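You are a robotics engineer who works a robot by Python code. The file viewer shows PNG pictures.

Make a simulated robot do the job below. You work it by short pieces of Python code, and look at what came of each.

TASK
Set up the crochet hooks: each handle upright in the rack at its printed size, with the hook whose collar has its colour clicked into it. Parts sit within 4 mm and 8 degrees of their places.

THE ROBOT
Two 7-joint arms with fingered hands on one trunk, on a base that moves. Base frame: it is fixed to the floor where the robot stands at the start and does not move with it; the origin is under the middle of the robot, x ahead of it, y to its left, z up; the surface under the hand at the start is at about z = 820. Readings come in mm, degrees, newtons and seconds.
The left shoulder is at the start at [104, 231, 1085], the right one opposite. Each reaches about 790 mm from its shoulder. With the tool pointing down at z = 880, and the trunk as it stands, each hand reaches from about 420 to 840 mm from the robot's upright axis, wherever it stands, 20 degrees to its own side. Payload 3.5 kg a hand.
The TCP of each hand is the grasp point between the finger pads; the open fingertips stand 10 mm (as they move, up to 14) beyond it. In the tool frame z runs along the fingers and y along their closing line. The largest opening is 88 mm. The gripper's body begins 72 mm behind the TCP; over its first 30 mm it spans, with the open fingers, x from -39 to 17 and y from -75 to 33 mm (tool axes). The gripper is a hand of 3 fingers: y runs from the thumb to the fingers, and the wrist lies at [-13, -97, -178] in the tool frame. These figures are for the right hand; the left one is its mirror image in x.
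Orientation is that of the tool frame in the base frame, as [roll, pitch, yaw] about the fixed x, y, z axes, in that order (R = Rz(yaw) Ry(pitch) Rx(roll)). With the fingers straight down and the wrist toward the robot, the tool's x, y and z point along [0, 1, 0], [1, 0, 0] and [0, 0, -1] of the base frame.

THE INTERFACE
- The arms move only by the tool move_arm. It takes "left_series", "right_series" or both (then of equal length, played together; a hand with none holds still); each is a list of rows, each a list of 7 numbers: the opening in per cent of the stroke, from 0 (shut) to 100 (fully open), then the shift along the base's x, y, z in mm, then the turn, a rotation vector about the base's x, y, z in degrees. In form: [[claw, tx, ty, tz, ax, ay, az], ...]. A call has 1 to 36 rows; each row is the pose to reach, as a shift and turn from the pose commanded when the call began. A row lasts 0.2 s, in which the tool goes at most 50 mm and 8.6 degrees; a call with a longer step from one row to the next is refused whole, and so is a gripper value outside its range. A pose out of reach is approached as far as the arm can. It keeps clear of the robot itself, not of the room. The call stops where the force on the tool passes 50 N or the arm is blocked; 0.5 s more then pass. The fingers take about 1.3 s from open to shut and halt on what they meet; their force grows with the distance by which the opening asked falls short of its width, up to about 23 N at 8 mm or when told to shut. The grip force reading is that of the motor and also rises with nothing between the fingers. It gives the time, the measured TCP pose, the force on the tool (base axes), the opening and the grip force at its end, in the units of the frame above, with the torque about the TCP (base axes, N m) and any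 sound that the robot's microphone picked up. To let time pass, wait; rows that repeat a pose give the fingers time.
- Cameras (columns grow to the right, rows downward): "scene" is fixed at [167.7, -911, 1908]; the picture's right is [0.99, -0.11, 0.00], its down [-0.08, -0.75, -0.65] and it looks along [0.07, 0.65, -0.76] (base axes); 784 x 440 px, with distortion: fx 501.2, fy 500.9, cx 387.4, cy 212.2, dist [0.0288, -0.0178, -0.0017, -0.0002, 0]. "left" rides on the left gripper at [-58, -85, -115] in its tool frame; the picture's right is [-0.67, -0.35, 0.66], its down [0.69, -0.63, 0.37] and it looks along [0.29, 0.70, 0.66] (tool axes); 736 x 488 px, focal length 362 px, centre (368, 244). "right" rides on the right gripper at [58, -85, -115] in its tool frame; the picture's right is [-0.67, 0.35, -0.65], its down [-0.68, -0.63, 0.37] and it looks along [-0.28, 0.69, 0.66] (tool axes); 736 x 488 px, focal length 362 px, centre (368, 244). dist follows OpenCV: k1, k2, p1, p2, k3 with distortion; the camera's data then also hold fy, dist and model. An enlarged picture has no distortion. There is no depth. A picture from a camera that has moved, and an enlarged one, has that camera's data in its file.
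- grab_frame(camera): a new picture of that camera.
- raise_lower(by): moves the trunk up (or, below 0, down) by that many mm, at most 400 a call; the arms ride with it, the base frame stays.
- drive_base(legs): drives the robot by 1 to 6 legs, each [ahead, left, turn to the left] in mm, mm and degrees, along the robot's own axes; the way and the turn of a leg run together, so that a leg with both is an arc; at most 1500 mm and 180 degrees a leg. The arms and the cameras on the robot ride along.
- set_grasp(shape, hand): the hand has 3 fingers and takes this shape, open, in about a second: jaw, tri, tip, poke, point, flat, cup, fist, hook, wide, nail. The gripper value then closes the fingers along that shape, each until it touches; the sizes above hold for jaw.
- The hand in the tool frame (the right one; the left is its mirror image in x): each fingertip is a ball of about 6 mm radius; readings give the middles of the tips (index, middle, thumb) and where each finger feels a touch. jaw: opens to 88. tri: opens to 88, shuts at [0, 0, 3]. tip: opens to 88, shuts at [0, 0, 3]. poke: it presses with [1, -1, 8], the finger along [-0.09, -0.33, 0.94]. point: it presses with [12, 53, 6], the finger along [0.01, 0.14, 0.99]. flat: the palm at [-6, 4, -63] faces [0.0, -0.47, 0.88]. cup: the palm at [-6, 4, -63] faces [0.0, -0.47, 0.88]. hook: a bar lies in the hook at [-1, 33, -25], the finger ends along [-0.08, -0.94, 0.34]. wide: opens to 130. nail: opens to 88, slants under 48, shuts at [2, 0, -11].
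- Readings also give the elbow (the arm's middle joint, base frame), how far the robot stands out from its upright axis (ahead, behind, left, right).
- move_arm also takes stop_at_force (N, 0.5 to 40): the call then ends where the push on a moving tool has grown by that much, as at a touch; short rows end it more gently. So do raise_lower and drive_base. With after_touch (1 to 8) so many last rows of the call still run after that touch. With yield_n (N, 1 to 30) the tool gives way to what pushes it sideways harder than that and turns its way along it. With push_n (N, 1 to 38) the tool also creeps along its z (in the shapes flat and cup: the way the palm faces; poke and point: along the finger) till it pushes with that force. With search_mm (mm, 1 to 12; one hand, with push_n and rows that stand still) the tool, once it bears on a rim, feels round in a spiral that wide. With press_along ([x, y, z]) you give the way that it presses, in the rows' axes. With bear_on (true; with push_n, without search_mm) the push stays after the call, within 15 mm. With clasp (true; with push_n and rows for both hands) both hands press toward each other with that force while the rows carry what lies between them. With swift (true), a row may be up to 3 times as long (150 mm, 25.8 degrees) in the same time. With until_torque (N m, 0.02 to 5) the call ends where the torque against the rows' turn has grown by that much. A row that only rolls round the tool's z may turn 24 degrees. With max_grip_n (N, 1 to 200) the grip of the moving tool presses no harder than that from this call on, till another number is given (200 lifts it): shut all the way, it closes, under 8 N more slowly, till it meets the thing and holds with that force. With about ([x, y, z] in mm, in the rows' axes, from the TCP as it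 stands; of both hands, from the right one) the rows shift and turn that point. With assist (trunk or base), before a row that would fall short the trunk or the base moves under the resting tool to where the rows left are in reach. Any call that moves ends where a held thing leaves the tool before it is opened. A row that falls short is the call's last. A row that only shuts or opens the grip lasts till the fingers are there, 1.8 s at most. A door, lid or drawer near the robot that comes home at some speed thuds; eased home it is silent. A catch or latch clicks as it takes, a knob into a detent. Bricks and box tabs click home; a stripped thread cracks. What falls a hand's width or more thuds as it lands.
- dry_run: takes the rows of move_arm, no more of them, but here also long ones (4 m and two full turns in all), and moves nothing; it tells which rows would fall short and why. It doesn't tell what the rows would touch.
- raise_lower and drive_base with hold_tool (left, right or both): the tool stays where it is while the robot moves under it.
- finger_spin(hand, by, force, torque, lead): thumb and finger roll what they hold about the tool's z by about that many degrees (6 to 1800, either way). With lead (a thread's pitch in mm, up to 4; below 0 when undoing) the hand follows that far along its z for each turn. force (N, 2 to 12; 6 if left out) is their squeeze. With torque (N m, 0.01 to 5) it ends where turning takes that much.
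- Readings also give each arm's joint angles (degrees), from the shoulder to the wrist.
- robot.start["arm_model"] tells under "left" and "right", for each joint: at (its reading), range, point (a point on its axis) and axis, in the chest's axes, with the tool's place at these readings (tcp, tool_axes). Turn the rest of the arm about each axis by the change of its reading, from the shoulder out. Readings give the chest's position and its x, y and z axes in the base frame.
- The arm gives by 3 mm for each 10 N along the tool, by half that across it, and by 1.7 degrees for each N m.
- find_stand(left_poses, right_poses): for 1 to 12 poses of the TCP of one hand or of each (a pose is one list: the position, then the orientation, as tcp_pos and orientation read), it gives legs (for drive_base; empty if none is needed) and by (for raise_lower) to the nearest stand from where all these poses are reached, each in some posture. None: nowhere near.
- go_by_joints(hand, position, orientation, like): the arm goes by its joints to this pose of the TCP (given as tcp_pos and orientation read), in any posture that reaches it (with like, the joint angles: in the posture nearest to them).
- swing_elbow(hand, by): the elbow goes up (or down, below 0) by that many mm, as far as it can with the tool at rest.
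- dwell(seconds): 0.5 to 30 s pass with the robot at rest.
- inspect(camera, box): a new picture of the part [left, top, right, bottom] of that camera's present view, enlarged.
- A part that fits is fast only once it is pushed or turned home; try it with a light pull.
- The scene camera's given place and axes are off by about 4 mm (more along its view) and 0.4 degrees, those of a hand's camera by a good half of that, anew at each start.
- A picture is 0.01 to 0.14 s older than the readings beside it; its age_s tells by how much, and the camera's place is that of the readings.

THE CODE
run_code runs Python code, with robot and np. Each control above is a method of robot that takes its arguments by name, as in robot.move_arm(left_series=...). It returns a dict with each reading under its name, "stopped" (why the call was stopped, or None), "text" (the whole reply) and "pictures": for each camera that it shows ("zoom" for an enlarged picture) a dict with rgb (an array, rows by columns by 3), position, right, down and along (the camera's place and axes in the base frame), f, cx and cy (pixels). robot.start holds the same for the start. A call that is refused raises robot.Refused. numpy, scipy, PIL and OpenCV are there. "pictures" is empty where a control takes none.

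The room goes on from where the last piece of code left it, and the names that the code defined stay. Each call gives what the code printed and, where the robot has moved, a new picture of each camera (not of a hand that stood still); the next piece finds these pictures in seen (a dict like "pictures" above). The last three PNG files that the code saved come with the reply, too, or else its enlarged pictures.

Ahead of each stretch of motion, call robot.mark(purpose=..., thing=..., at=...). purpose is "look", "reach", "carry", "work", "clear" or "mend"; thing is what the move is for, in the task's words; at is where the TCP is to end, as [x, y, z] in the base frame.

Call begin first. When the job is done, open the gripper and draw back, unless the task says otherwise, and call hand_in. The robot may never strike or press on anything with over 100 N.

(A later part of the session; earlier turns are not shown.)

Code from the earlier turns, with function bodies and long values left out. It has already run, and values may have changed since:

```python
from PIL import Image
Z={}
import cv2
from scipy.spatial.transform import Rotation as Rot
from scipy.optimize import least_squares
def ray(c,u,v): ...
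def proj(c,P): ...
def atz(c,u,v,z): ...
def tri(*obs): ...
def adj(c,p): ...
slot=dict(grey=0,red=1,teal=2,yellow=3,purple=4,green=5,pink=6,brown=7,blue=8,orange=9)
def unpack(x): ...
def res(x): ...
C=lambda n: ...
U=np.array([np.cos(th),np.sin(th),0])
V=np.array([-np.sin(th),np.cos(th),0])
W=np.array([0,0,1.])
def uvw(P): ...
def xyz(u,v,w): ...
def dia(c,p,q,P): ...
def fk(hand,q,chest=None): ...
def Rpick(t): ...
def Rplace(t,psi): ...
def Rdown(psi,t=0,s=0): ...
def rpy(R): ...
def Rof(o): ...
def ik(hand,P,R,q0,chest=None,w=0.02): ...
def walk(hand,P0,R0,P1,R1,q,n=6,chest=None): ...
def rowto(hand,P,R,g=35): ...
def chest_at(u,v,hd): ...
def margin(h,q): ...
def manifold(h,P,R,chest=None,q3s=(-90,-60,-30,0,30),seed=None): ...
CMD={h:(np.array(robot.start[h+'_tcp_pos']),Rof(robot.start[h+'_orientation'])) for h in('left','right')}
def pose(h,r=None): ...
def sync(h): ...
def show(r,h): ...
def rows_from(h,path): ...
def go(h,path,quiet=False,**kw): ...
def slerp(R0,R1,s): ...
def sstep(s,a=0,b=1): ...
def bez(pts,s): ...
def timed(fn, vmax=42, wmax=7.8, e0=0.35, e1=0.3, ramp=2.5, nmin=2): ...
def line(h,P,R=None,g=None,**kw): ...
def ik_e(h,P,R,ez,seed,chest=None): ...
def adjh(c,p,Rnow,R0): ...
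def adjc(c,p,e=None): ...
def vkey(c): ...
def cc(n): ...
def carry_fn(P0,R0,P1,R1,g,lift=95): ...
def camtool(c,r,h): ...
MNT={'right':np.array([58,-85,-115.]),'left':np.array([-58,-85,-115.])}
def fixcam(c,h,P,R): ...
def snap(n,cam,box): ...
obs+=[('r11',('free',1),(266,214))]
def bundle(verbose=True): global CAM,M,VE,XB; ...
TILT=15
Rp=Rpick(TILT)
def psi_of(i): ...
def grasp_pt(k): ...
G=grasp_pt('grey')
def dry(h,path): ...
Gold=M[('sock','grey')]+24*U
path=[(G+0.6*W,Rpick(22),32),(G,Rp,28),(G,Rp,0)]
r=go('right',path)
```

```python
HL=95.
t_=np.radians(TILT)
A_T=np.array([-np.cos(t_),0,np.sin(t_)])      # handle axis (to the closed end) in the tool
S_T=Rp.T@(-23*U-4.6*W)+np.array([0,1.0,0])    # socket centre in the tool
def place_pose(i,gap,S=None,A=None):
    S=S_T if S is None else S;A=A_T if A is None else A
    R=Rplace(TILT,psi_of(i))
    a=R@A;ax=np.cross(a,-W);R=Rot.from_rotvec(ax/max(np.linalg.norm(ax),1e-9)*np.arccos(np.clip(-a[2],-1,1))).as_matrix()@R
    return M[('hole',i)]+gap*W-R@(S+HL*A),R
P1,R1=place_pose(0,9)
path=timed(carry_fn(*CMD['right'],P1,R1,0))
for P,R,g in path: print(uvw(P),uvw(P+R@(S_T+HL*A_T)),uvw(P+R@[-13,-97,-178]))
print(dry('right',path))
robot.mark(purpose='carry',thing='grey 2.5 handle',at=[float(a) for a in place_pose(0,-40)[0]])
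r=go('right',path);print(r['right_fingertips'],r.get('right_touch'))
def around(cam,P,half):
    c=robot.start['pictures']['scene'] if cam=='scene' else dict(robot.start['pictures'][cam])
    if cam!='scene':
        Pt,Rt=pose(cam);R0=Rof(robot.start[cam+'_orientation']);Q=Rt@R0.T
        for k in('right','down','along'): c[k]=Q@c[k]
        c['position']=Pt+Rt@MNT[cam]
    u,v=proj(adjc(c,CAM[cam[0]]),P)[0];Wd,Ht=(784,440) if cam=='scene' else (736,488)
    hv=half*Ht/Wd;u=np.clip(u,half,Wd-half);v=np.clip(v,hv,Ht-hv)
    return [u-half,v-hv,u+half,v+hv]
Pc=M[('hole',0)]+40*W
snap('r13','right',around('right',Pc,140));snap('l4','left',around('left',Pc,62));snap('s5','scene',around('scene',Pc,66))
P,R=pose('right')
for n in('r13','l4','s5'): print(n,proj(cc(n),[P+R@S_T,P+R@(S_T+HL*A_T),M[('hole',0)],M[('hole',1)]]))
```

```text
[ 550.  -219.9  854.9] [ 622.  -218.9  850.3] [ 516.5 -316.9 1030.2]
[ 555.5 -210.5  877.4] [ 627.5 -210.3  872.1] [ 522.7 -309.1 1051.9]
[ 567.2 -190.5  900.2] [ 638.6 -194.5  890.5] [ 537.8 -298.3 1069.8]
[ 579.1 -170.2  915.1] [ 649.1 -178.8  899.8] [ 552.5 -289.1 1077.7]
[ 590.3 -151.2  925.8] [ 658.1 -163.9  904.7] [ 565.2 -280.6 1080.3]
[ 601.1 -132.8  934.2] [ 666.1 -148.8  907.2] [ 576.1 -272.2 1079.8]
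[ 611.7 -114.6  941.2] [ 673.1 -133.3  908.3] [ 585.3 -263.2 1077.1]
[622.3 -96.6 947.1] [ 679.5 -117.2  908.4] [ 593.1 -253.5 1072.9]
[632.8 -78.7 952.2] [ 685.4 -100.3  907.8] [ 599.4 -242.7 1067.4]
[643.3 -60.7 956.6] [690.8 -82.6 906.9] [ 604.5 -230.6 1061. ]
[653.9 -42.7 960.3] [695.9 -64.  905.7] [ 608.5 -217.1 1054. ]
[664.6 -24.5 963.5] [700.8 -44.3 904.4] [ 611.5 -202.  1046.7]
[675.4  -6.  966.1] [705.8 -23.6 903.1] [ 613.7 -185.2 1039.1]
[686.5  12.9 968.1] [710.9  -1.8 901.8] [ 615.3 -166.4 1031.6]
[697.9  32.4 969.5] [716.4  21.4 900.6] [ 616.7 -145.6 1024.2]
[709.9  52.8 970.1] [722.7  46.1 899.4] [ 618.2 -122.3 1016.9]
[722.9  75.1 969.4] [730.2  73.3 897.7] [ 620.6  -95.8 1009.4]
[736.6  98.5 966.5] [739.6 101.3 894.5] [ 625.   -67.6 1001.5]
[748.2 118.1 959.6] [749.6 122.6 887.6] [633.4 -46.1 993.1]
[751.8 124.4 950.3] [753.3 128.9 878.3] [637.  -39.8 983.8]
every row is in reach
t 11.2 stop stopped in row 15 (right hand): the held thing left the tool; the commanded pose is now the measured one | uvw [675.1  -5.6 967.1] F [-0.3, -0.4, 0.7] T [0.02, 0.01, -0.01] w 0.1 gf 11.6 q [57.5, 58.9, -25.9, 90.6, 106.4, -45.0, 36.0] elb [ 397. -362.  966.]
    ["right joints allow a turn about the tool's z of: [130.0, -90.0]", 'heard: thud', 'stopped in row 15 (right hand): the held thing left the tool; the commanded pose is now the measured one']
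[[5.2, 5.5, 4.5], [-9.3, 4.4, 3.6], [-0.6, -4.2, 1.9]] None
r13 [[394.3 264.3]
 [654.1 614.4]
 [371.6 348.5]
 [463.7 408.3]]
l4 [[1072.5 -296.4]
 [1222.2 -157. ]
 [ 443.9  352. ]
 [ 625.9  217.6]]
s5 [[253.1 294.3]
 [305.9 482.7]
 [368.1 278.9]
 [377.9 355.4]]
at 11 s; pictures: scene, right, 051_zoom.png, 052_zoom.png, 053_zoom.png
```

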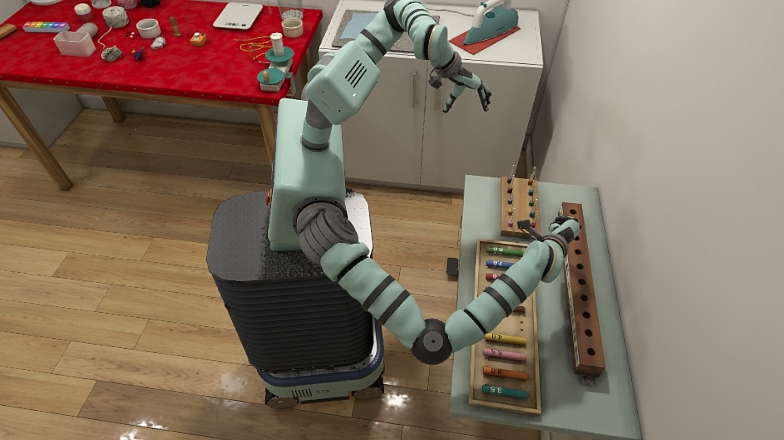

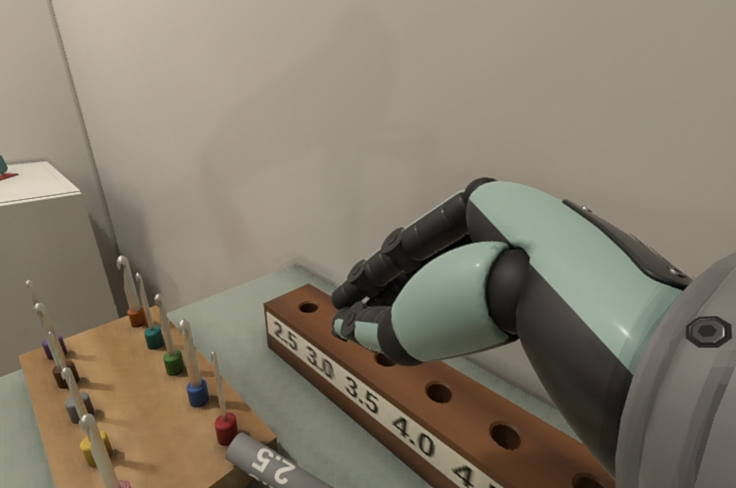

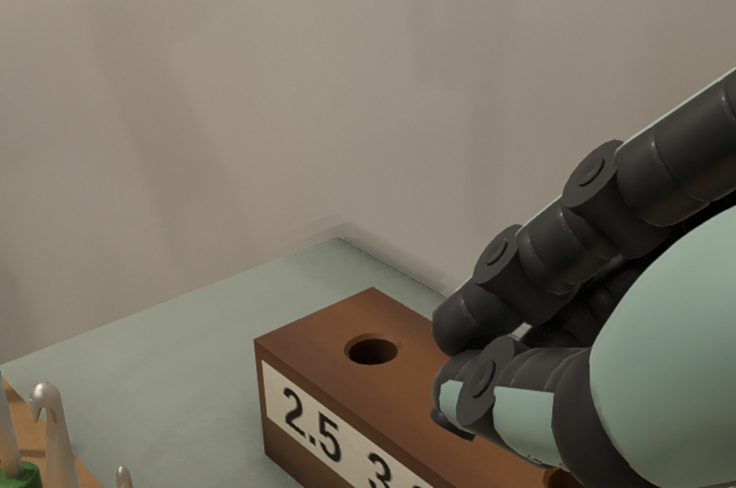

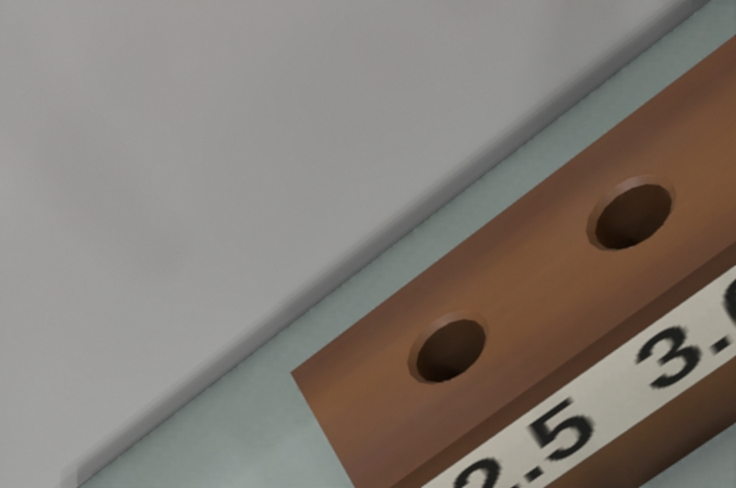

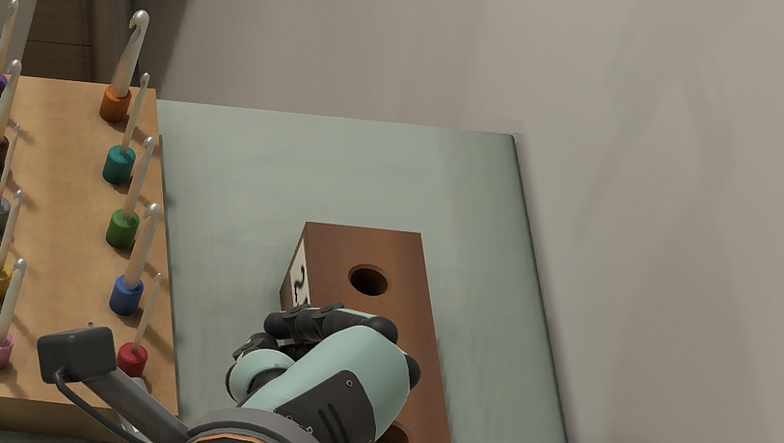

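```python
snap('l5','left',[530,80,736,230]);snap('r14','right',[170,370,400,488]);snap('s6','scene',[470,190,600,290]);
```

```text
at 11 s; pictures: 055_zoom.png, 056_zoom.png, 057_zoom.png
```

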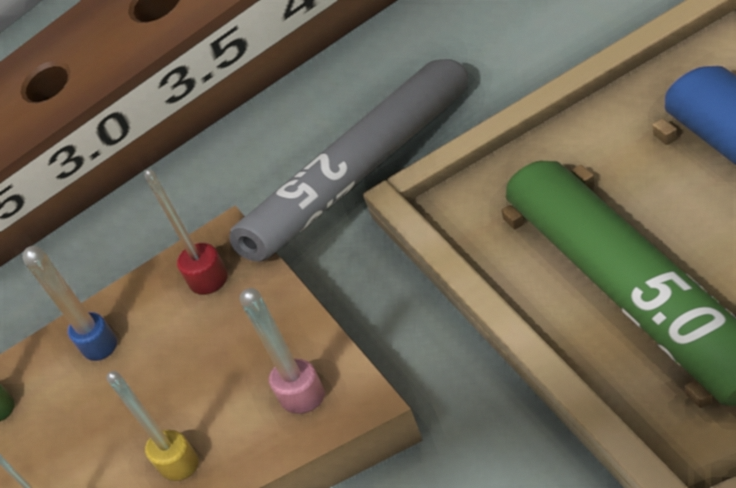

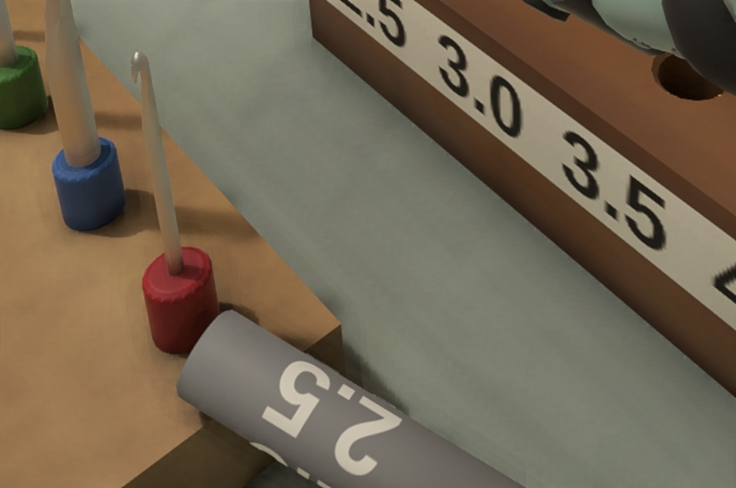

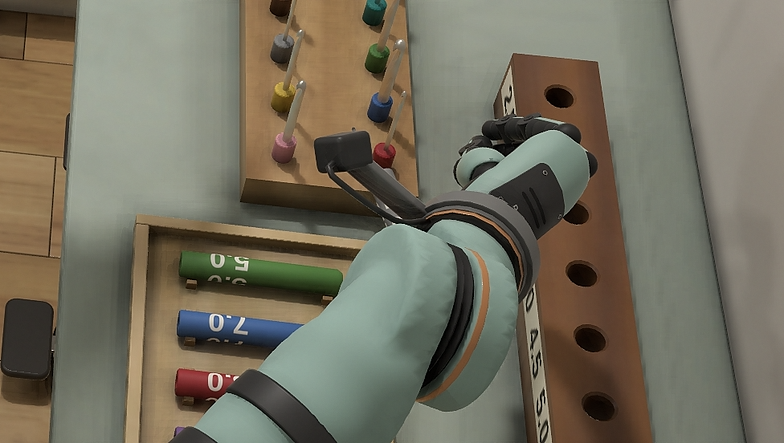

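```python
def fitcyl(sil,pts,S0,A0,rad=8.4,fitr=False,prior=None):
    # sil: [(cam,(u,v))] outline points; pts: [(cam,s,(u,v))] axis points s mm from the socket
    B=np.linalg.svd(A0[None])[2][1:]
    def un(x): A=A0+x[3]*B[0]+x[4]*B[1];return x[:3],A/np.linalg.norm(A),(x[5] if fitr else rad)
    def f(x):
        S_,A,rr=un(x);o=[]
        for c,p in sil:
            O,d=ray(c,*p);n=np.cross(d,A);n/=np.linalg.norm(n);o.append(abs((S_-O)@n)-rr)
        for c,s,p in pts:
            O,d=ray(c,*p);e=(S_+s*A-O);o+=list(e-(e@d)*d)
        if prior is not None: o+=list(prior(S_,A))
        o+=list(1e-3*(x[:3]-S0))+[1e-3*(x[5]-rad)]
        return np.array(o)
    s=least_squares(f,np.r_[S0,0,0,rad]);return (*un(s.x),s.fun)
obs+=[('r13',('hole',0),(371,349)),('l4',('hole',0),(447,347)),('l4',('hole',1),(631,212)),('s5',('hole',0),(368,279)),('r14',('col','red'),(177,269)),('r14',('col','blue'),(85,160)),('r14',('free',0),(341,324)),('r12',('sock','yellow'),(80,380))]
bundle()
a,b=cc('l5'),cc('r14')
Sg,Ag,rr,fun=fitcyl([(a,(262,203)),(a,(420,71)),(a,(290,240)),(a,(440,110)),(b,(260,324)),(b,(520,485)),(b,(200,410)),(b,(325,485))],[(a,0,(247,242)),(b,0,(205,348))],xyz(650,65,853),-V,fitr=True)
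print(uvw(Sg),uvw(Ag)*100,rr,fun,uvw(Sg+95*Ag))
print(proj(a,[Sg+95*Ag]))
c=cc('r12');P12,R12=Z['r12']['tool']
print('socket in failed grasp, if z=835/836.5',[ (uvw(atz(c,277,98,z)),R12.T@(atz(c,277,98,z)-P12)) for z in(835,836.5)])
```

```text
rms 0.5543036636159697 {'s': array([-3.84, -1.73, -1.29,  0.4 , -0.14,  0.19]), 'r': array([-0.91, -1.12,  0.11,  0.13,  0.03, -0.19]), 'l': array([-0.05, -1.05,  0.31, -0.02, -0.1 ,  0.09])}
[761.65 -61.97 -14.38  46.06 869.   587.94 -69.79 -14.28  59.92  41.87 858.3  912.3  834.88]
sd [1.45 1.34 0.15 0.13 1.07 1.09 1.17 0.16 0.26 0.18 1.03 1.43 0.89]
[[ 0.03  0.14 -0.06  0.04  0.01  0.05]
 [ 0.03 -0.18  0.07 -0.02 -0.01 -0.05]
 [ 0.2  -0.06  0.05 -0.07 -0.09  0.15]
 [-0.02  0.2  -0.47  0.    0.01 -0.05]
 [-0.38  0.69  0.06  0.    0.05  0.03]
 [ 0.31 -2.21  0.06 -0.04 -0.02 -0.03]
 [-0.14 -0.02  0.13  0.03  0.   -0.  ]]
[643.8  63.8 853. ] [ 37.9 -88.  -28.7] 7.834892839511553 [-0.2 -0.4  0.4 -0.6  0.2 -0.1  0.5  0.  -0.6 -0.1 -0.4 -0.1  0.1 -0.  -0.   0.   0.  -0. ] [679.8 -19.8 825.7]
[[452.9  71.6]]
socket in failed grasp, if z=835/836.5 [(array([ 526.5, -221.8,  835. ]), array([23.6,  0.1, -0.8])), (array([ 525.6, -223.1,  836.5]), array([24.1, -1.2, -2.5]))]
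at 11 s; pictures: none, as the robot has not moved
```

```python
obs=[o for o in obs if o[0]!='r12'];bundle(False)
def Rgrasp(A,t,roll=0):
    z0=-W+A*A[2];z0/=np.linalg.norm(z0);t=np.radians(t)
    z=np.cos(t)*z0+np.sin(t)*A;x=-np.cos(t)*A+np.sin(t)*z0
    return np.stack([x,np.cross(z,x),z],1)@Rot.from_euler('x',-roll,degrees=True).as_matrix()
TILT=6
Rg=Rgrasp(Ag,TILT);Gg=Sg+31*Ag-Rg@np.array([0,0.5,0.0])
P0,R0=CMD['right'];P1=Gg-22*Rg[:,2]
path=timed(lambda s:(bez([P0,P1-55*Rg[:,2],P1],s),slerp(R0,Rg,sstep(s,0,.9)),30))
for P,R,g in path: print(uvw(P),uvw(P+R@MNT['right']),uvw(P+R@[-13,-97,-178]))
print(dry('right',path+[(Gg,Rg,30)]))
```

```text
[672.1   0.4 956.8] [ 582.6  -86.5 1047.6] [ 610.9 -177.  1034.5]
[669.5   5.7 946.7] [ 579.3  -73.5 1043.7] [ 606.8 -165.  1037.3]
[667.   10.7 936.5] [ 576.2  -56.9 1041.3] [ 602.5 -148.9 1044.4]
[664.9  15.1 926.3] [ 573.3  -38.2 1038.5] [ 598.4 -129.4 1052.6]
[663.   19.1 916.2] [ 571.   -19.1 1034.1] [ 594.8 -108.4 1059. ]
[661.1  22.9 905.2] [ 568.9    0.4 1026.9] [ 591.6  -85.6 1062.3]
[659.4  26.5 893. ] [ 567.2   17.8 1016.4] [ 588.9  -64.3 1060.4]
[657.6  30.5 876.7] [ 565.4   29.6 1000.4] [ 586.6  -49.9 1049.2]
[656.7  32.6 865.7] [564.5  31.7 989.5] [ 585.7  -47.8 1038.2]
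every row is in reach
at 11 s; pictures: scene
```

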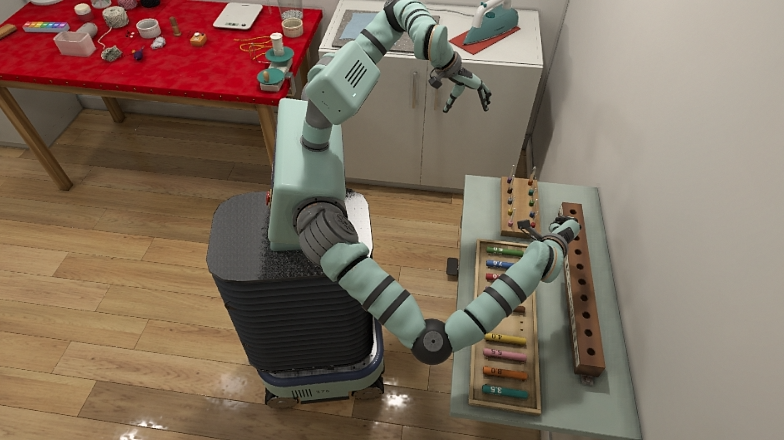

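```python
robot.mark(purpose='mend',thing='grey 2.5 handle',at=[float(a) for a in Gg])
r=go('right',path);print(r['right_fingertips'])
snap('r15','right',[230,230,450,430]);snap('l6','left',[560,100,690,186])
P,R=pose('right');print(proj(cc('r15'),[Sg,Sg+95*Ag,M[('col','red')],M[('free',0)]]))
```

```text
t 14.2 stop None | uvw [656.8  33.8 865.2] F [-0.8, 0.4, -0.4] T [-0.04, -0.03, -0.01] w 23.8 gf 0.1 q [76.9, 52.6, -52.8, 91.9, 79.8, -75.6, 71.3] elb [ 444. -295. 1008.]
    ["right joints allow a turn about the tool's z of: [110.0, -100.0]"]
[[4.9, 19.5, 4.0], [-8.9, 18.8, 3.3], [0.1, -20.0, 3.3]]
[[217.6 121.4]
 [520.7 429.8]
 [196.7  30.7]
 [316.7 117.4]]
at 14 s; pictures: scene, right, 061_zoom.png, 062_zoom.png
```

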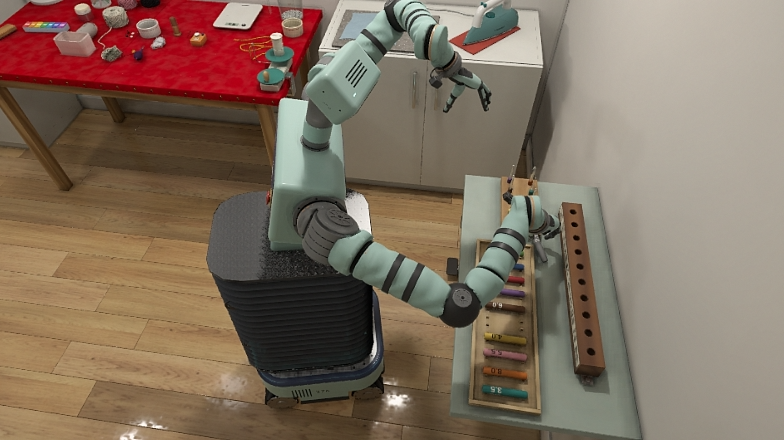

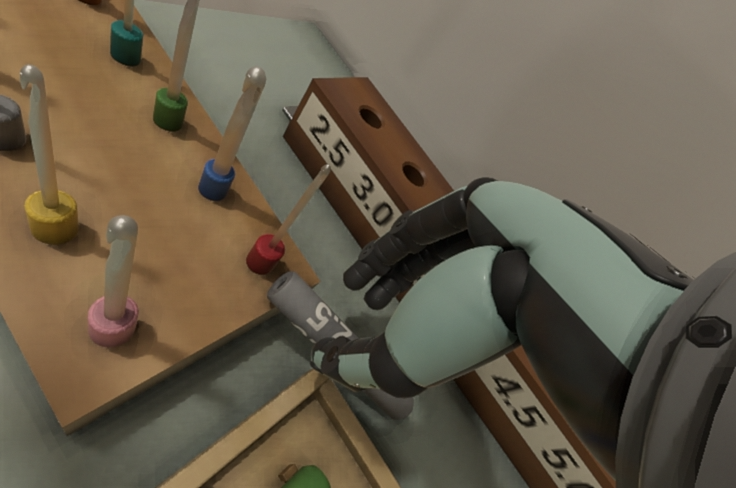

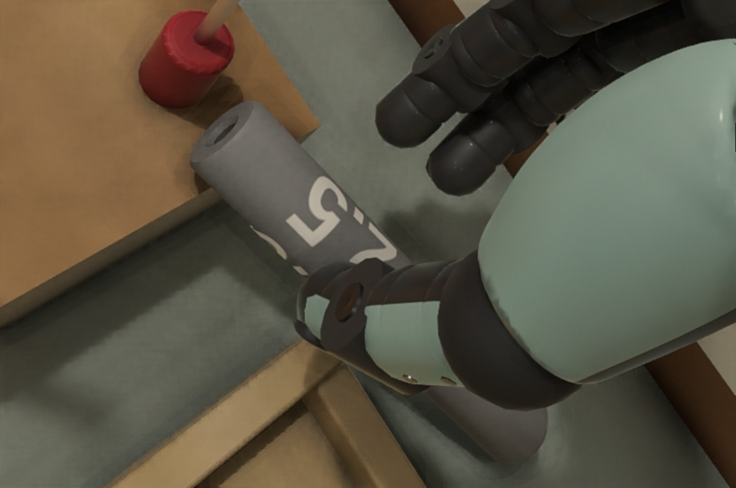

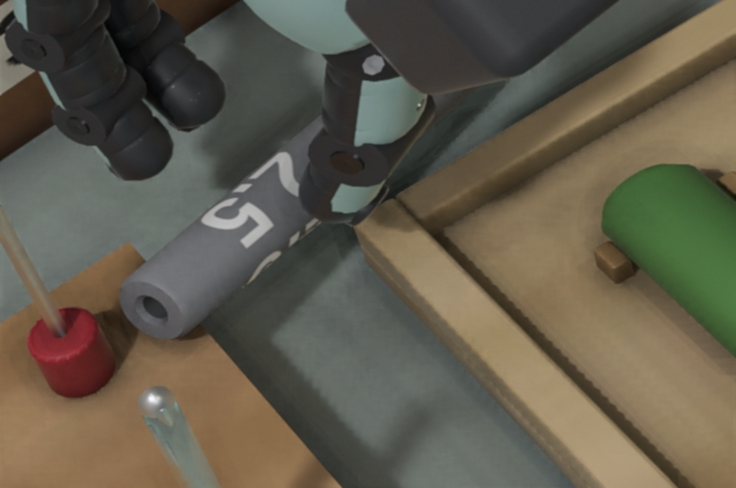

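```python
snap('r16','right',[10,150,250,370]);snap('r17','right',[100,10,440,236])
for n in('r16','r17'):
    print(n,{k[1]:np.round(proj(cc(n),M[k])[0]) for k in M if k[0]=='col' or k in(('hole',0),('hole',1))})
print(camtool(dict(Z['r16'],position=Z['r16']['raw']),r,'right'),uvw(CMD['right'][0]),rpy(CMD['right'][1]),r['right_orientation'])
print(proj(cc('l6'),[Sg,M[('col','red')],M[('free',0)],M[('free',6)]]),proj(cc('l6'),P+np.array(r['right_fingertips'])@R.T))
print(proj(cc('r15'),P+np.array(r['right_fingertips'])@R.T))
```

```text
r16 {0: array([822., -80.]), 1: array([917.,  47.]), 'purple': array([-235., -485.]), 'brown': array([-129., -303.]), 'grey': array([ -13., -105.]), 'yellow': array([112., 111.]), 'pink': array([250., 347.]), 'orange': array([ 187., -411.]), 'teal': array([ 281., -271.]), 'green': array([ 380., -123.]), 'blue': array([485.,  36.]), 'red': array([599., 205.])}
r17 {0: array([585., 224.]), 1: array([677., 348.]), 'purple': array([-444., -170.]), 'brown': array([-340.,    7.]), 'grey': array([-228.,  200.]), 'yellow': array([-106.,  410.]), 'pink': array([ 28., 640.]), 'orange': array([-33., -97.]), 'teal': array([58., 38.]), 'green': array([155., 183.]), 'blue': array([258., 337.]), 'red': array([368., 502.])}
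(array([  58.3,  -84.1, -114.3]), array([[-0.7,  0.3, -0.7],
       [-0.7, -0.6,  0.4],
       [-0.3,  0.7,  0.7]])) [656.7  32.6 865.7] [180.  -10.7  98.9] [179.9, -10.6, 99.1]
[[156.2 316.8]
 [ 65.8 339.2]
 [133.3 248.8]
 [368.9 219.2]] [[153.6 151.1]
 [207.2 100.8]
 [359.3 188.2]]
[[407.1 114.6]
 [456.8 163.9]
 [337.1 306.7]]
at 14 s; pictures: 064_zoom.png, 065_zoom.png
```

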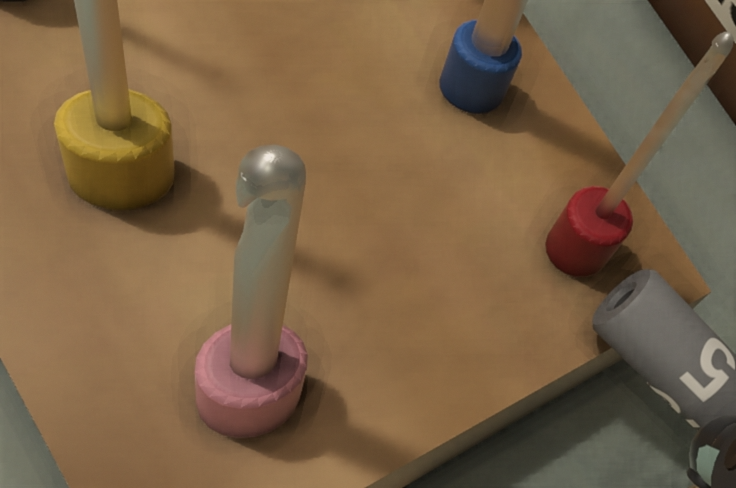

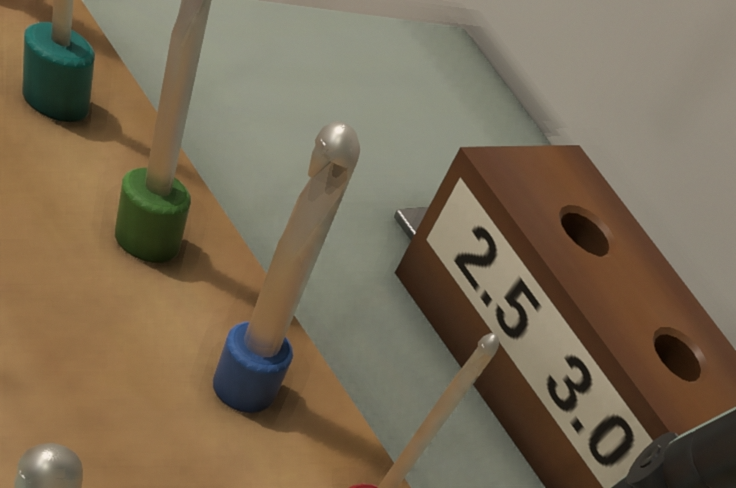

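```python
obs+=[('r16',('col','yellow'),(114,124)),('r16',('col','pink'),(252,362)),('r16',('col','blue'),(487,44)),('r16',('col','red'),(603,213)),('r16',('free',0),(710,291)),
('r17',('col','teal'),(60,42)),('r17',('col','green'),(156,191)),('r17',('col','blue'),(260,346)),('r17',('hole',0),(586,230)),('r17',('hole',1),(679,354))]
bundle()
print([ (k,np.round(v,1)) for k,v in VE.items()])
a,b,c=cc('l6'),cc('r15'),cc('r14')
Sg2,Ag2,rr,fun=fitcyl([(a,(150,259)),(a,(315,121)),(a,(200,323)),(a,(310,232)),(b,(275,119)),(b,(400,251)),(b,(215,190)),(b,(290,264)),(b,(490,457)),(c,(260,324)),(c,(520,485)),(c,(200,410)),(c,(325,485))],[(a,0,(152,307)),(b,0,(220,131)),(c,0,(205,348))],Sg,Ag,fitr=True)
print(uvw(Sg2),uvw(Ag2)*100,rr,fun,uvw(Sg))
dv=VE[('r',vkey(Z['r15']))];print('view shift uvw',uvw(dv[:3]))
Ptrue=Z['r15']['tool'][0]+dv[:3];print(uvw(Ptrue),uvw(CMD['right'][0]))
print('handle point in tool',Rg.T@(Sg2+31*Ag2-Ptrue))
```

```text
rms 0.5202026838270255 {'s': array([-3.34, -2.12, -0.81,  0.36, -0.17,  0.21]), 'r': array([-1.14, -1.59, -0.41,  0.04,  0.11, -0.26]), 'l': array([ 0.95, -1.89,  0.15, -0.03, -0.05,  0.08])}
[760.51 -63.32 -14.34  45.96 869.46 587.08 -71.22 -14.26  59.86  41.76 859.03 913.03 835.3 ]
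sd [0.99 0.74 0.15 0.09 0.79 0.77 0.65 0.15 0.21 0.16 0.75 1.25 0.73]
[[ 0.02  0.14 -0.06  0.04  0.01  0.04]
 [ 0.02 -0.25  0.05 -0.02 -0.01 -0.05]
 [ 0.24 -0.11  0.02 -0.06 -0.08  0.12]
 [-0.03 -0.1  -0.39 -0.02  0.   -0.04]
 [-0.26  0.26  0.18  0.    0.04  0.05]
 [-0.18 -0.15  0.02  0.    0.02 -0.01]
 [ 0.23  0.21  0.09  0.   -0.01 -0.03]]
[(('l', (np.float64(375.5), np.float64(18.8), np.float64(1251.6))), array([ 0. ,  0.1, -0.1,  0. ,  0. ,  0. ])), (('l', (np.float64(376.5), np.float64(19.6), np.float64(1252.0))), array([ 0. , -0.3,  0.1, -0. , -0. , -0. ])), (('r', (np.float64(285.0), np.float64(-328.9), np.float64(1272.6))), array([ 0.2, -0.1,  0. , -0.1, -0.1,  0.1])), (('r', (np.float64(326.3), np.float64(-400.1), np.float64(991.8))), array([-0. , -0.1, -0.4, -0. ,  0. , -0. ])), (('r', (np.float64(354.6), np.float64(-408.0), np.float64(930.0))), array([-0.3,  0.3,  0.2,  0. ,  0. ,  0. ])), (('r', (np.float64(543.6), np.float64(-237.8), np.float64(1055.1))), array([-0.2, -0.2,  0. ,  0. ,  0. , -0. ])), (('r', (np.float64(554.9), np.float64(-108.6), np.float64(988.7))), array([ 0.2,  0.2,  0.1,  0. , -0. , -0. ]))]
[643.   61.8 855.3] [ 34.  -91.6 -21.2] 7.885865567458364 [ 0.7  0.5 -0.6 -0.3 -0.5 -0.8  0.4  0.5  0.  -0.1  0.   0.5 -0.3 -0.9  0.1 -0.7  0.7 -0.5  0.4 -0.   0.3  0.2 -0.  -0.   0.  -0. ] [643.8  63.8 853. ]
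view shift uvw [0.2 0.3 0.1]
[657.   34.1 865.3] [656.7  32.6 865.7]
handle point in tool [-2.3 -3.5 16.4]
at 14 s; pictures: none, as the robot has not moved
```

```python
def pr(S_,A): return [((S_+93*A)[2]-(819.7+7.7))*1.0]
Sg2,Ag2,rr,fun=fitcyl([(a,(150,259)),(a,(315,121)),(a,(200,323)),(a,(310,232)),(b,(275,119)),(b,(400,251)),(b,(215,190)),(b,(290,264)),(b,(490,457))],[(a,0,(152,307)),(b,0,(220,131))],Sg,Ag,rad=8,prior=pr)
print(uvw(Sg2),uvw(Ag2)*100,rr,fun)
print('handle point in tool',Rg.T@(Sg2+31*Ag2-Ptrue),Rg.T@Ag2*100)
def drawcyl(n,S_,A,rad=8,L=95,name=None):
    c=cc(n);im=np.ascontiguousarray(Z[n]['rgb']).copy();B=np.linalg.svd(A[None])[2][1:]
    for s in(0,20,40,60,L-3):
        p=proj(c,[S_+s*A+rad*(np.cos(t)*B[0]+np.sin(t)*B[1]) for t in np.linspace(0,6.2832,40)])
        cv2.polylines(im,[np.round((p-.5)*16).astype(np.int32)],False,(0,255,0),1,cv2.LINE_AA,4)
    Image.fromarray(im).save(name or n+'.png')
drawcyl('r15',Sg2,Ag2);drawcyl('l6',Sg2,Ag2);drawcyl('l5',Sg2,Ag2)
```

```text
[641.1  61.9 858.4] [ 39.9 -85.4 -33.3] 8 [ 0.4  0.7 -0.6 -0.5 -0.9 -0.7  0.2  0.4  0.1 -0.8 -0.2 -0.5  0.7  0.2  0.5  0.  -0.  -0.   0.   0. ]
handle point in tool [-0.6 -2.8 17.4] [-98.8   2.8  15.3]
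at 14 s; pictures: r15.png, l6.png, l5.png
```

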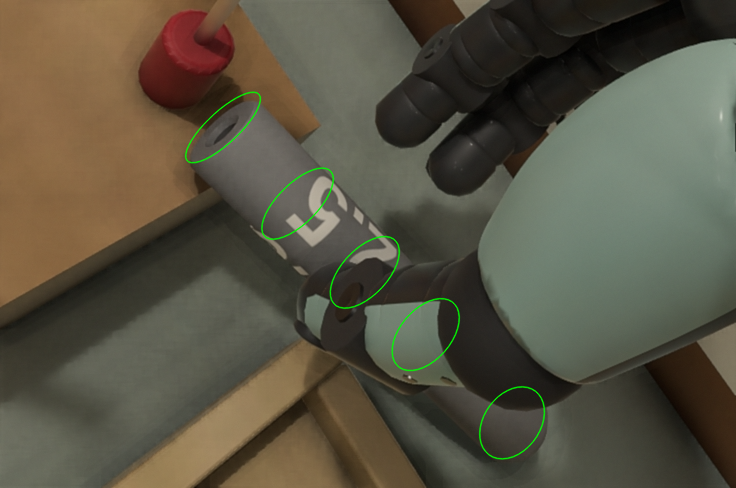

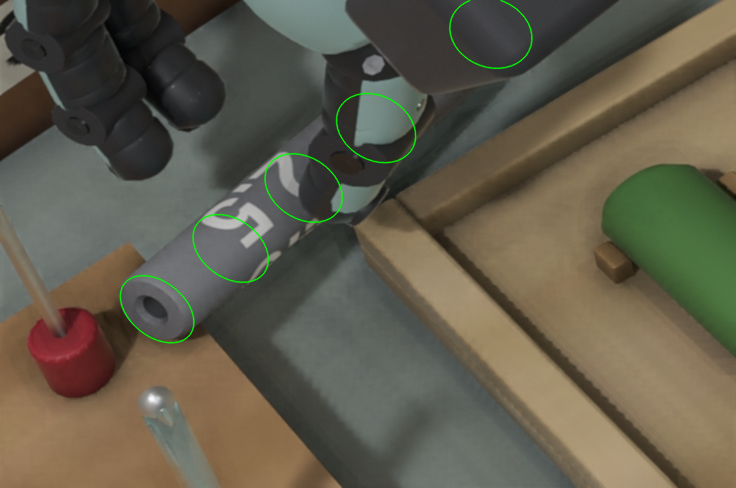

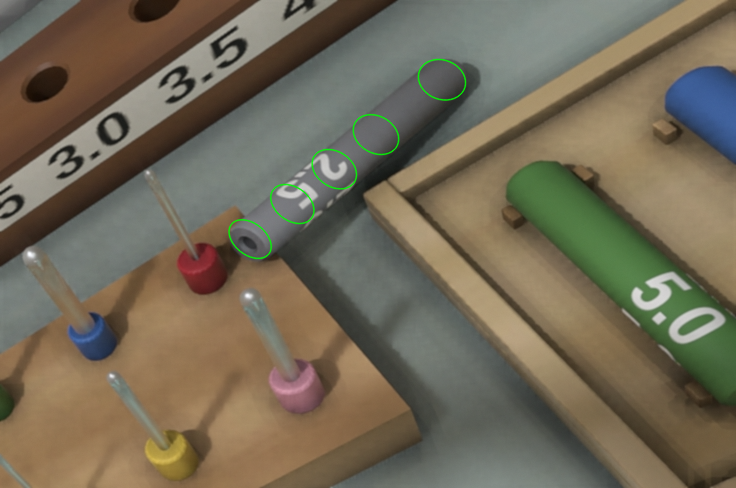

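```python
E0,E1=M[('free',0)],M[('free',1)];Ed=(E1-E0)/np.linalg.norm(E1-E0);print(uvw(E0),uvw(E1),uvw(M[('free',2)]),uvw(M[('free',6)]))
def pr(S_,A):
    n=np.cross(Ed,A);n/=np.linalg.norm(n)
    return [((S_+93*A)[2]-(819.7+7.7))*1.0,2*(abs((S_-E0)@n)-8)]
l5=cc('l5')
Sg2,Ag2,rr,fun=fitcyl([(a,(150,259)),(a,(315,121)),(a,(200,323)),(b,(275,119)),(b,(400,251)),(b,(215,190)),(b,(290,264)),(b,(490,457)),(c,(260,324)),(c,(520,485)),(c,(200,410)),(c,(325,485))],[(b,0,(220,131)),(c,0,(205,348))],Sg,Ag,rad=8,prior=pr)
print(uvw(Sg2),uvw(Ag2)*100,rr,fun)
print('handle point in tool',Rg.T@(Sg2+31*Ag2-Ptrue),Rg.T@Ag2*100)
drawcyl('r15',Sg2,Ag2);drawcyl('r14',Sg2,Ag2);drawcyl('l5',Sg2,Ag2)
```

```text
[668.5  56.2 843.1] [564.9  56.2 843.1] [565.1  56.7 819.5] [650.1  21.  833.9]
[643.6  62.6 853.6] [ 37.6 -88.3 -28.1] 8 [ 1.   1.  -1.  -0.3 -0.4  0.2  0.3  0.1 -0.1 -0.4  0.5 -0.   0.5  0.   0.3  0.  -0.  -0.   0.1  0.1 -0.  -0.   0.   0. ]
handle point in tool [-2.  -1.2 20.4] [-99.5  -0.4   9.8]
at 14 s; pictures: r15.png, r14.png, l5.png
```

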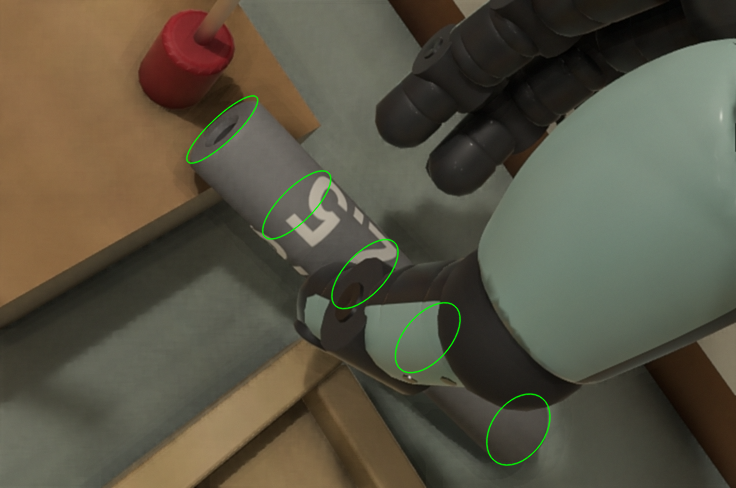

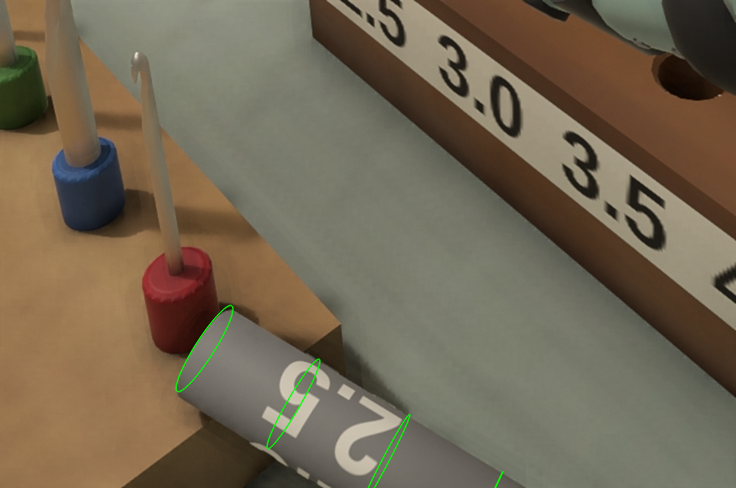

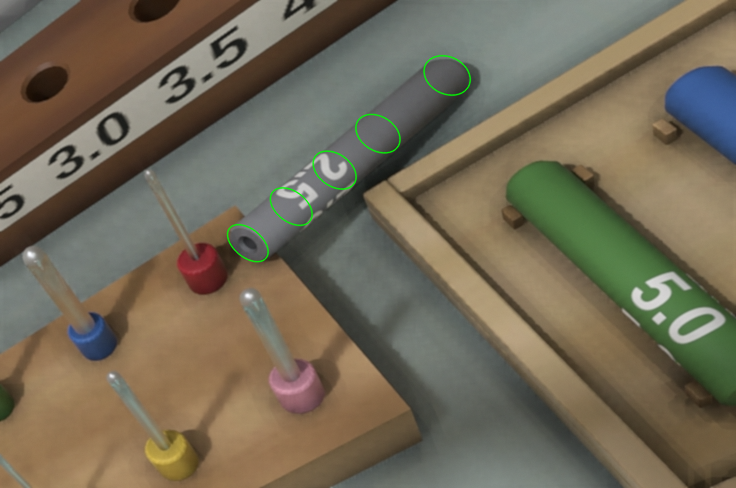

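```python
P0,R0=CMD['right'];Gg=P0+Rg@np.array([-1.6,-1.3,21.2])
r=go('right',[(P0+(Gg-P0)*s,Rg,30) for s in(.25,.5,.75,1)],stop_at_force=4)
if not r['stopped']:
    r=go('right',[(Gg,Rg,0)],max_grip_n=10);print(r['right_fingertips'],r.get('right_touch'))
snap('r18','right',[270,235,440,425]);
```

```text
t 15.8 stop stopped in row 4 (right hand): the force on the tool changed by as much as was asked; the commanded pose now lies on the row's line, as far along as the tool got | uvw [655.8  33.7 845.8] F [0.0, 0.5, -0.6] T [0.0, -0.01, 0.01] w 23.8 gf 0.1 q [75.1, 51.8, -53.2, 91.8, 77.3, -73.9, 71.1] elb [ 442. -298. 1002.]
    ["right joints allow a turn about the tool's z of: [110.0, -100.0]", "stopped in row 4 (right hand): the force on the tool changed by as much as was asked; the commanded pose now lies on the row's line, as far along as the tool got"]
at 16 s; pictures: scene, right, 067_zoom.png
```

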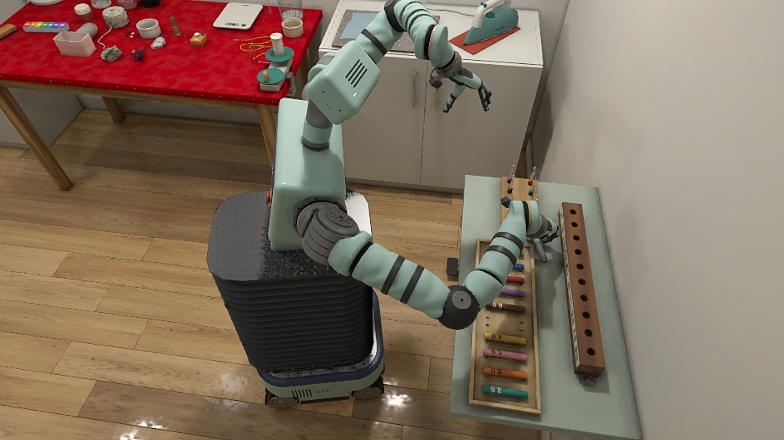

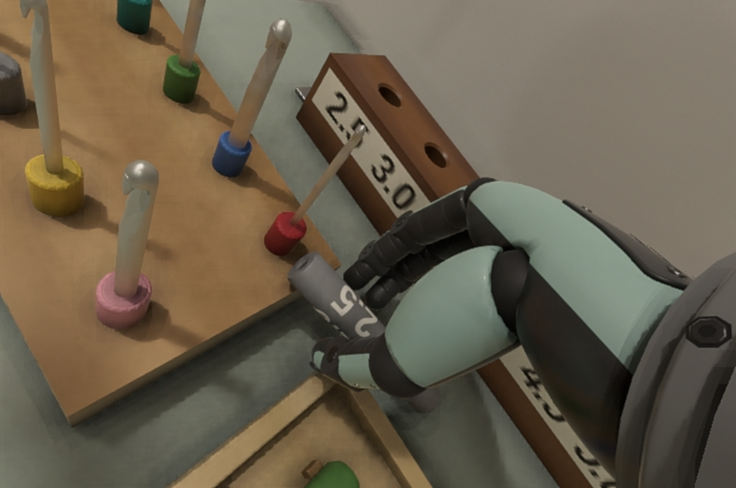

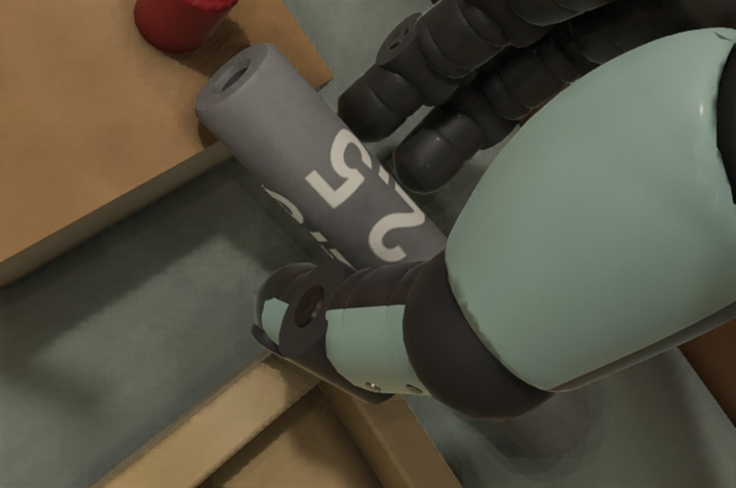

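```python
CMD['right']=(Gg+1.0*W,Rg)
r=go('right',[(Gg+1.0*W+0.6*V,Rg,23),(Gg+0.8*V-0.3*W,Rg,23),(Gg+0.8*V-0.3*W,Rg,0)],max_grip_n=10);print(r['right_fingertips'],r.get('right_touch'))
snap('r18','right',[270,235,440,425]);
```

```text
t 16.9 stop None | uvw [654.7  35.2 844.6] F [0.3, 0.2, 0.7] T [0.0, 0.0, 0.01] w 15.2 gf 1.5 q [74.9, 51.6, -53.3, 91.6, 77.0, -73.7, 71.1] elb [ 441. -296.  998.]
    ["right joints allow a turn about the tool's z of: [110.0, -100.0]"]
[[4.9, 16.3, 4.3], [-9.5, 8.2, 3.7], [0.8, -17.1, 3.3]] [None, [-9.1, 3.9, 2.1], [-0.5, -10.8, 1.5]]
at 17 s; pictures: scene, right, 070_zoom.png
```

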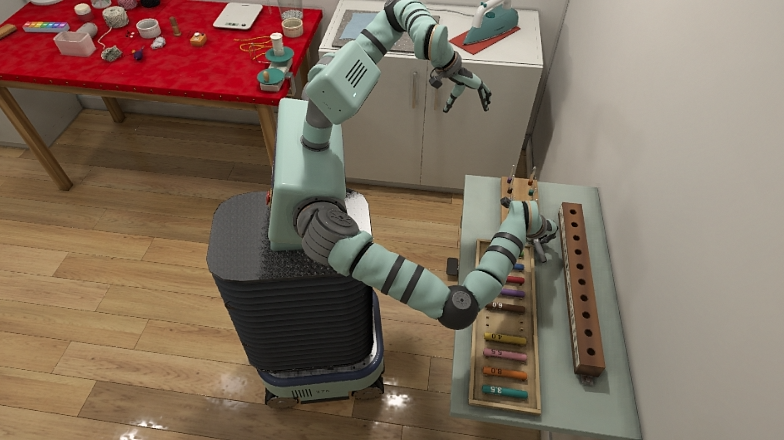

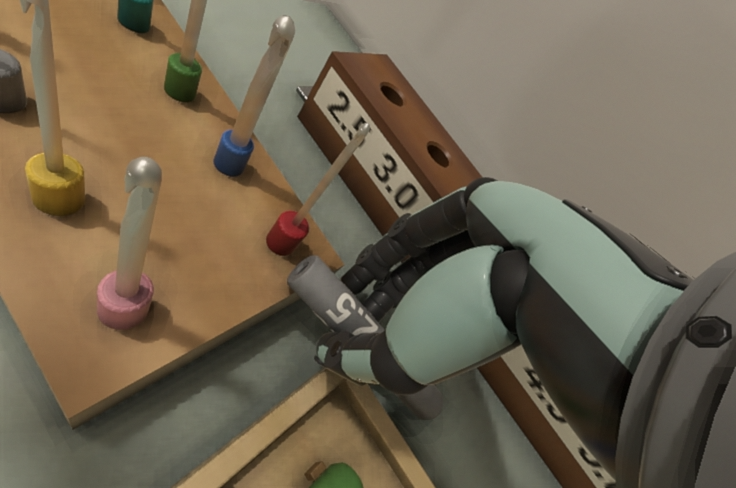

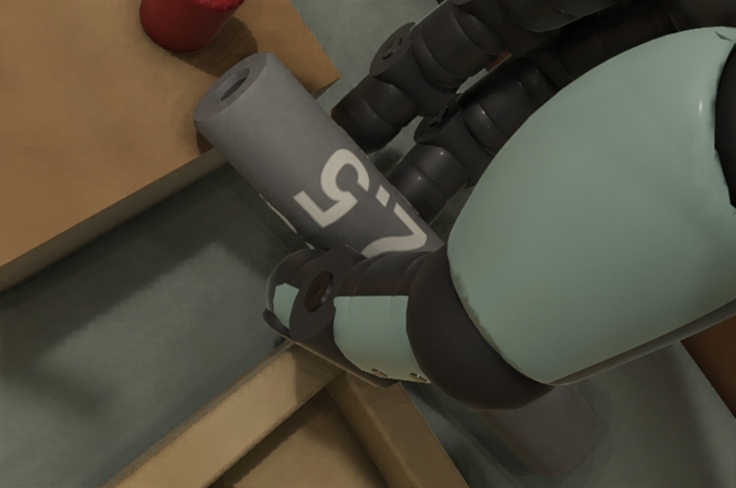

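```python
P0,R0=CMD['right']
r=go('right',[(P0,R0,0)]*3);print(r['right_fingertips'],r.get('right_touch'))
snap('r18','right',[270,235,440,425]);
```

```text
t 17.7 stop None | uvw [654.7  35.1 844.6] F [-0.7, 0.2, 0.0] T [0.0, 0.01, 0.02] w 14.1 gf 10.2 q [75.0, 51.6, -53.3, 91.6, 77.0, -73.7, 71.1] elb [ 441. -296.  998.]
    ["right joints allow a turn about the tool's z of: [110.0, -100.0]"]
[[4.3, 11.6, 2.3], [-8.7, 8.8, 2.8], [0.6, -12.6, 2.0]] [[4.9, 7.6, 0.5], [-7.2, 6.0, 2.2], [-0.2, -8.5, 0.6]]
at 18 s; pictures: scene, 073_zoom.png
```

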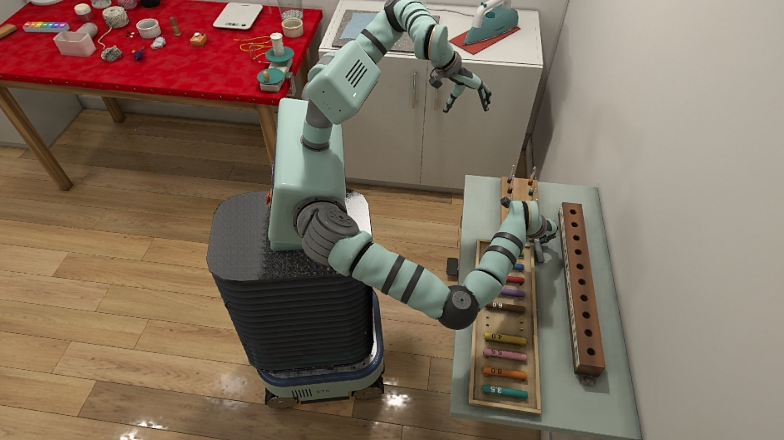

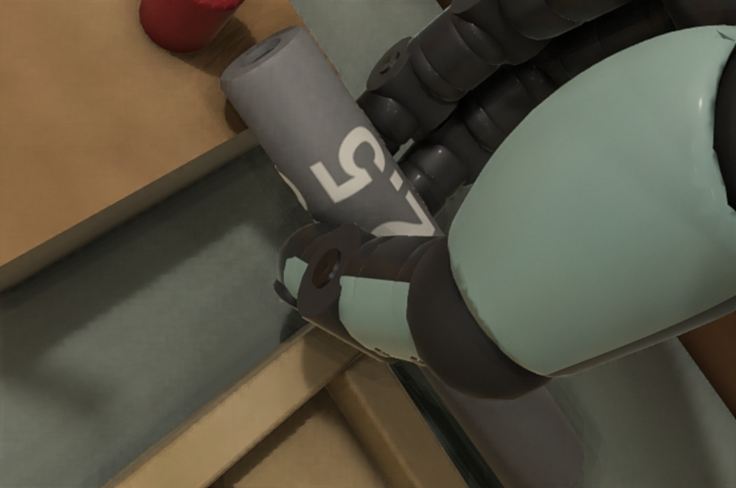

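```python
P0,R0=CMD['right']
robot.mark(purpose='carry',thing='grey 2.5 handle',at=[float(a) for a in M[('hole',0)]+45*W])
r=go('right',[(P0+z*W+0.15*z*U,R0,0) for z in(4,12,24,36,44)]);print(r['right_fingertips'],r.get('right_touch'))
snap('r19','right',[270,235,440,425]);
P,R=pose('right')
snap('l7','left',around('left',P-20*V,62));snap('s7','scene',around('scene',P-20*V,66));
```

```text
t 19.2 stop None | uvw [662.2  35.7 887.6] F [0.2, -0.3, -1.0] T [-0.01, 0.04, 0.01] w 14.0 gf 10.0 q [79.5, 52.7, -52.0, 90.6, 83.0, -78.0, 70.8] elb [ 448. -292. 1021.]
    ["right joints allow a turn about the tool's z of: [110.0, -100.0]"]
[[5.2, 10.0, 2.1], [-8.7, 8.8, 2.8], [-0.3, -13.2, 1.8]] [[4.6, 7.3, -0.8], [-7.7, 4.7, 1.3], [0.7, -9.5, 0.9]]
at 19 s; pictures: scene, right, 076_zoom.png, 077_zoom.png, 078_zoom.png
```

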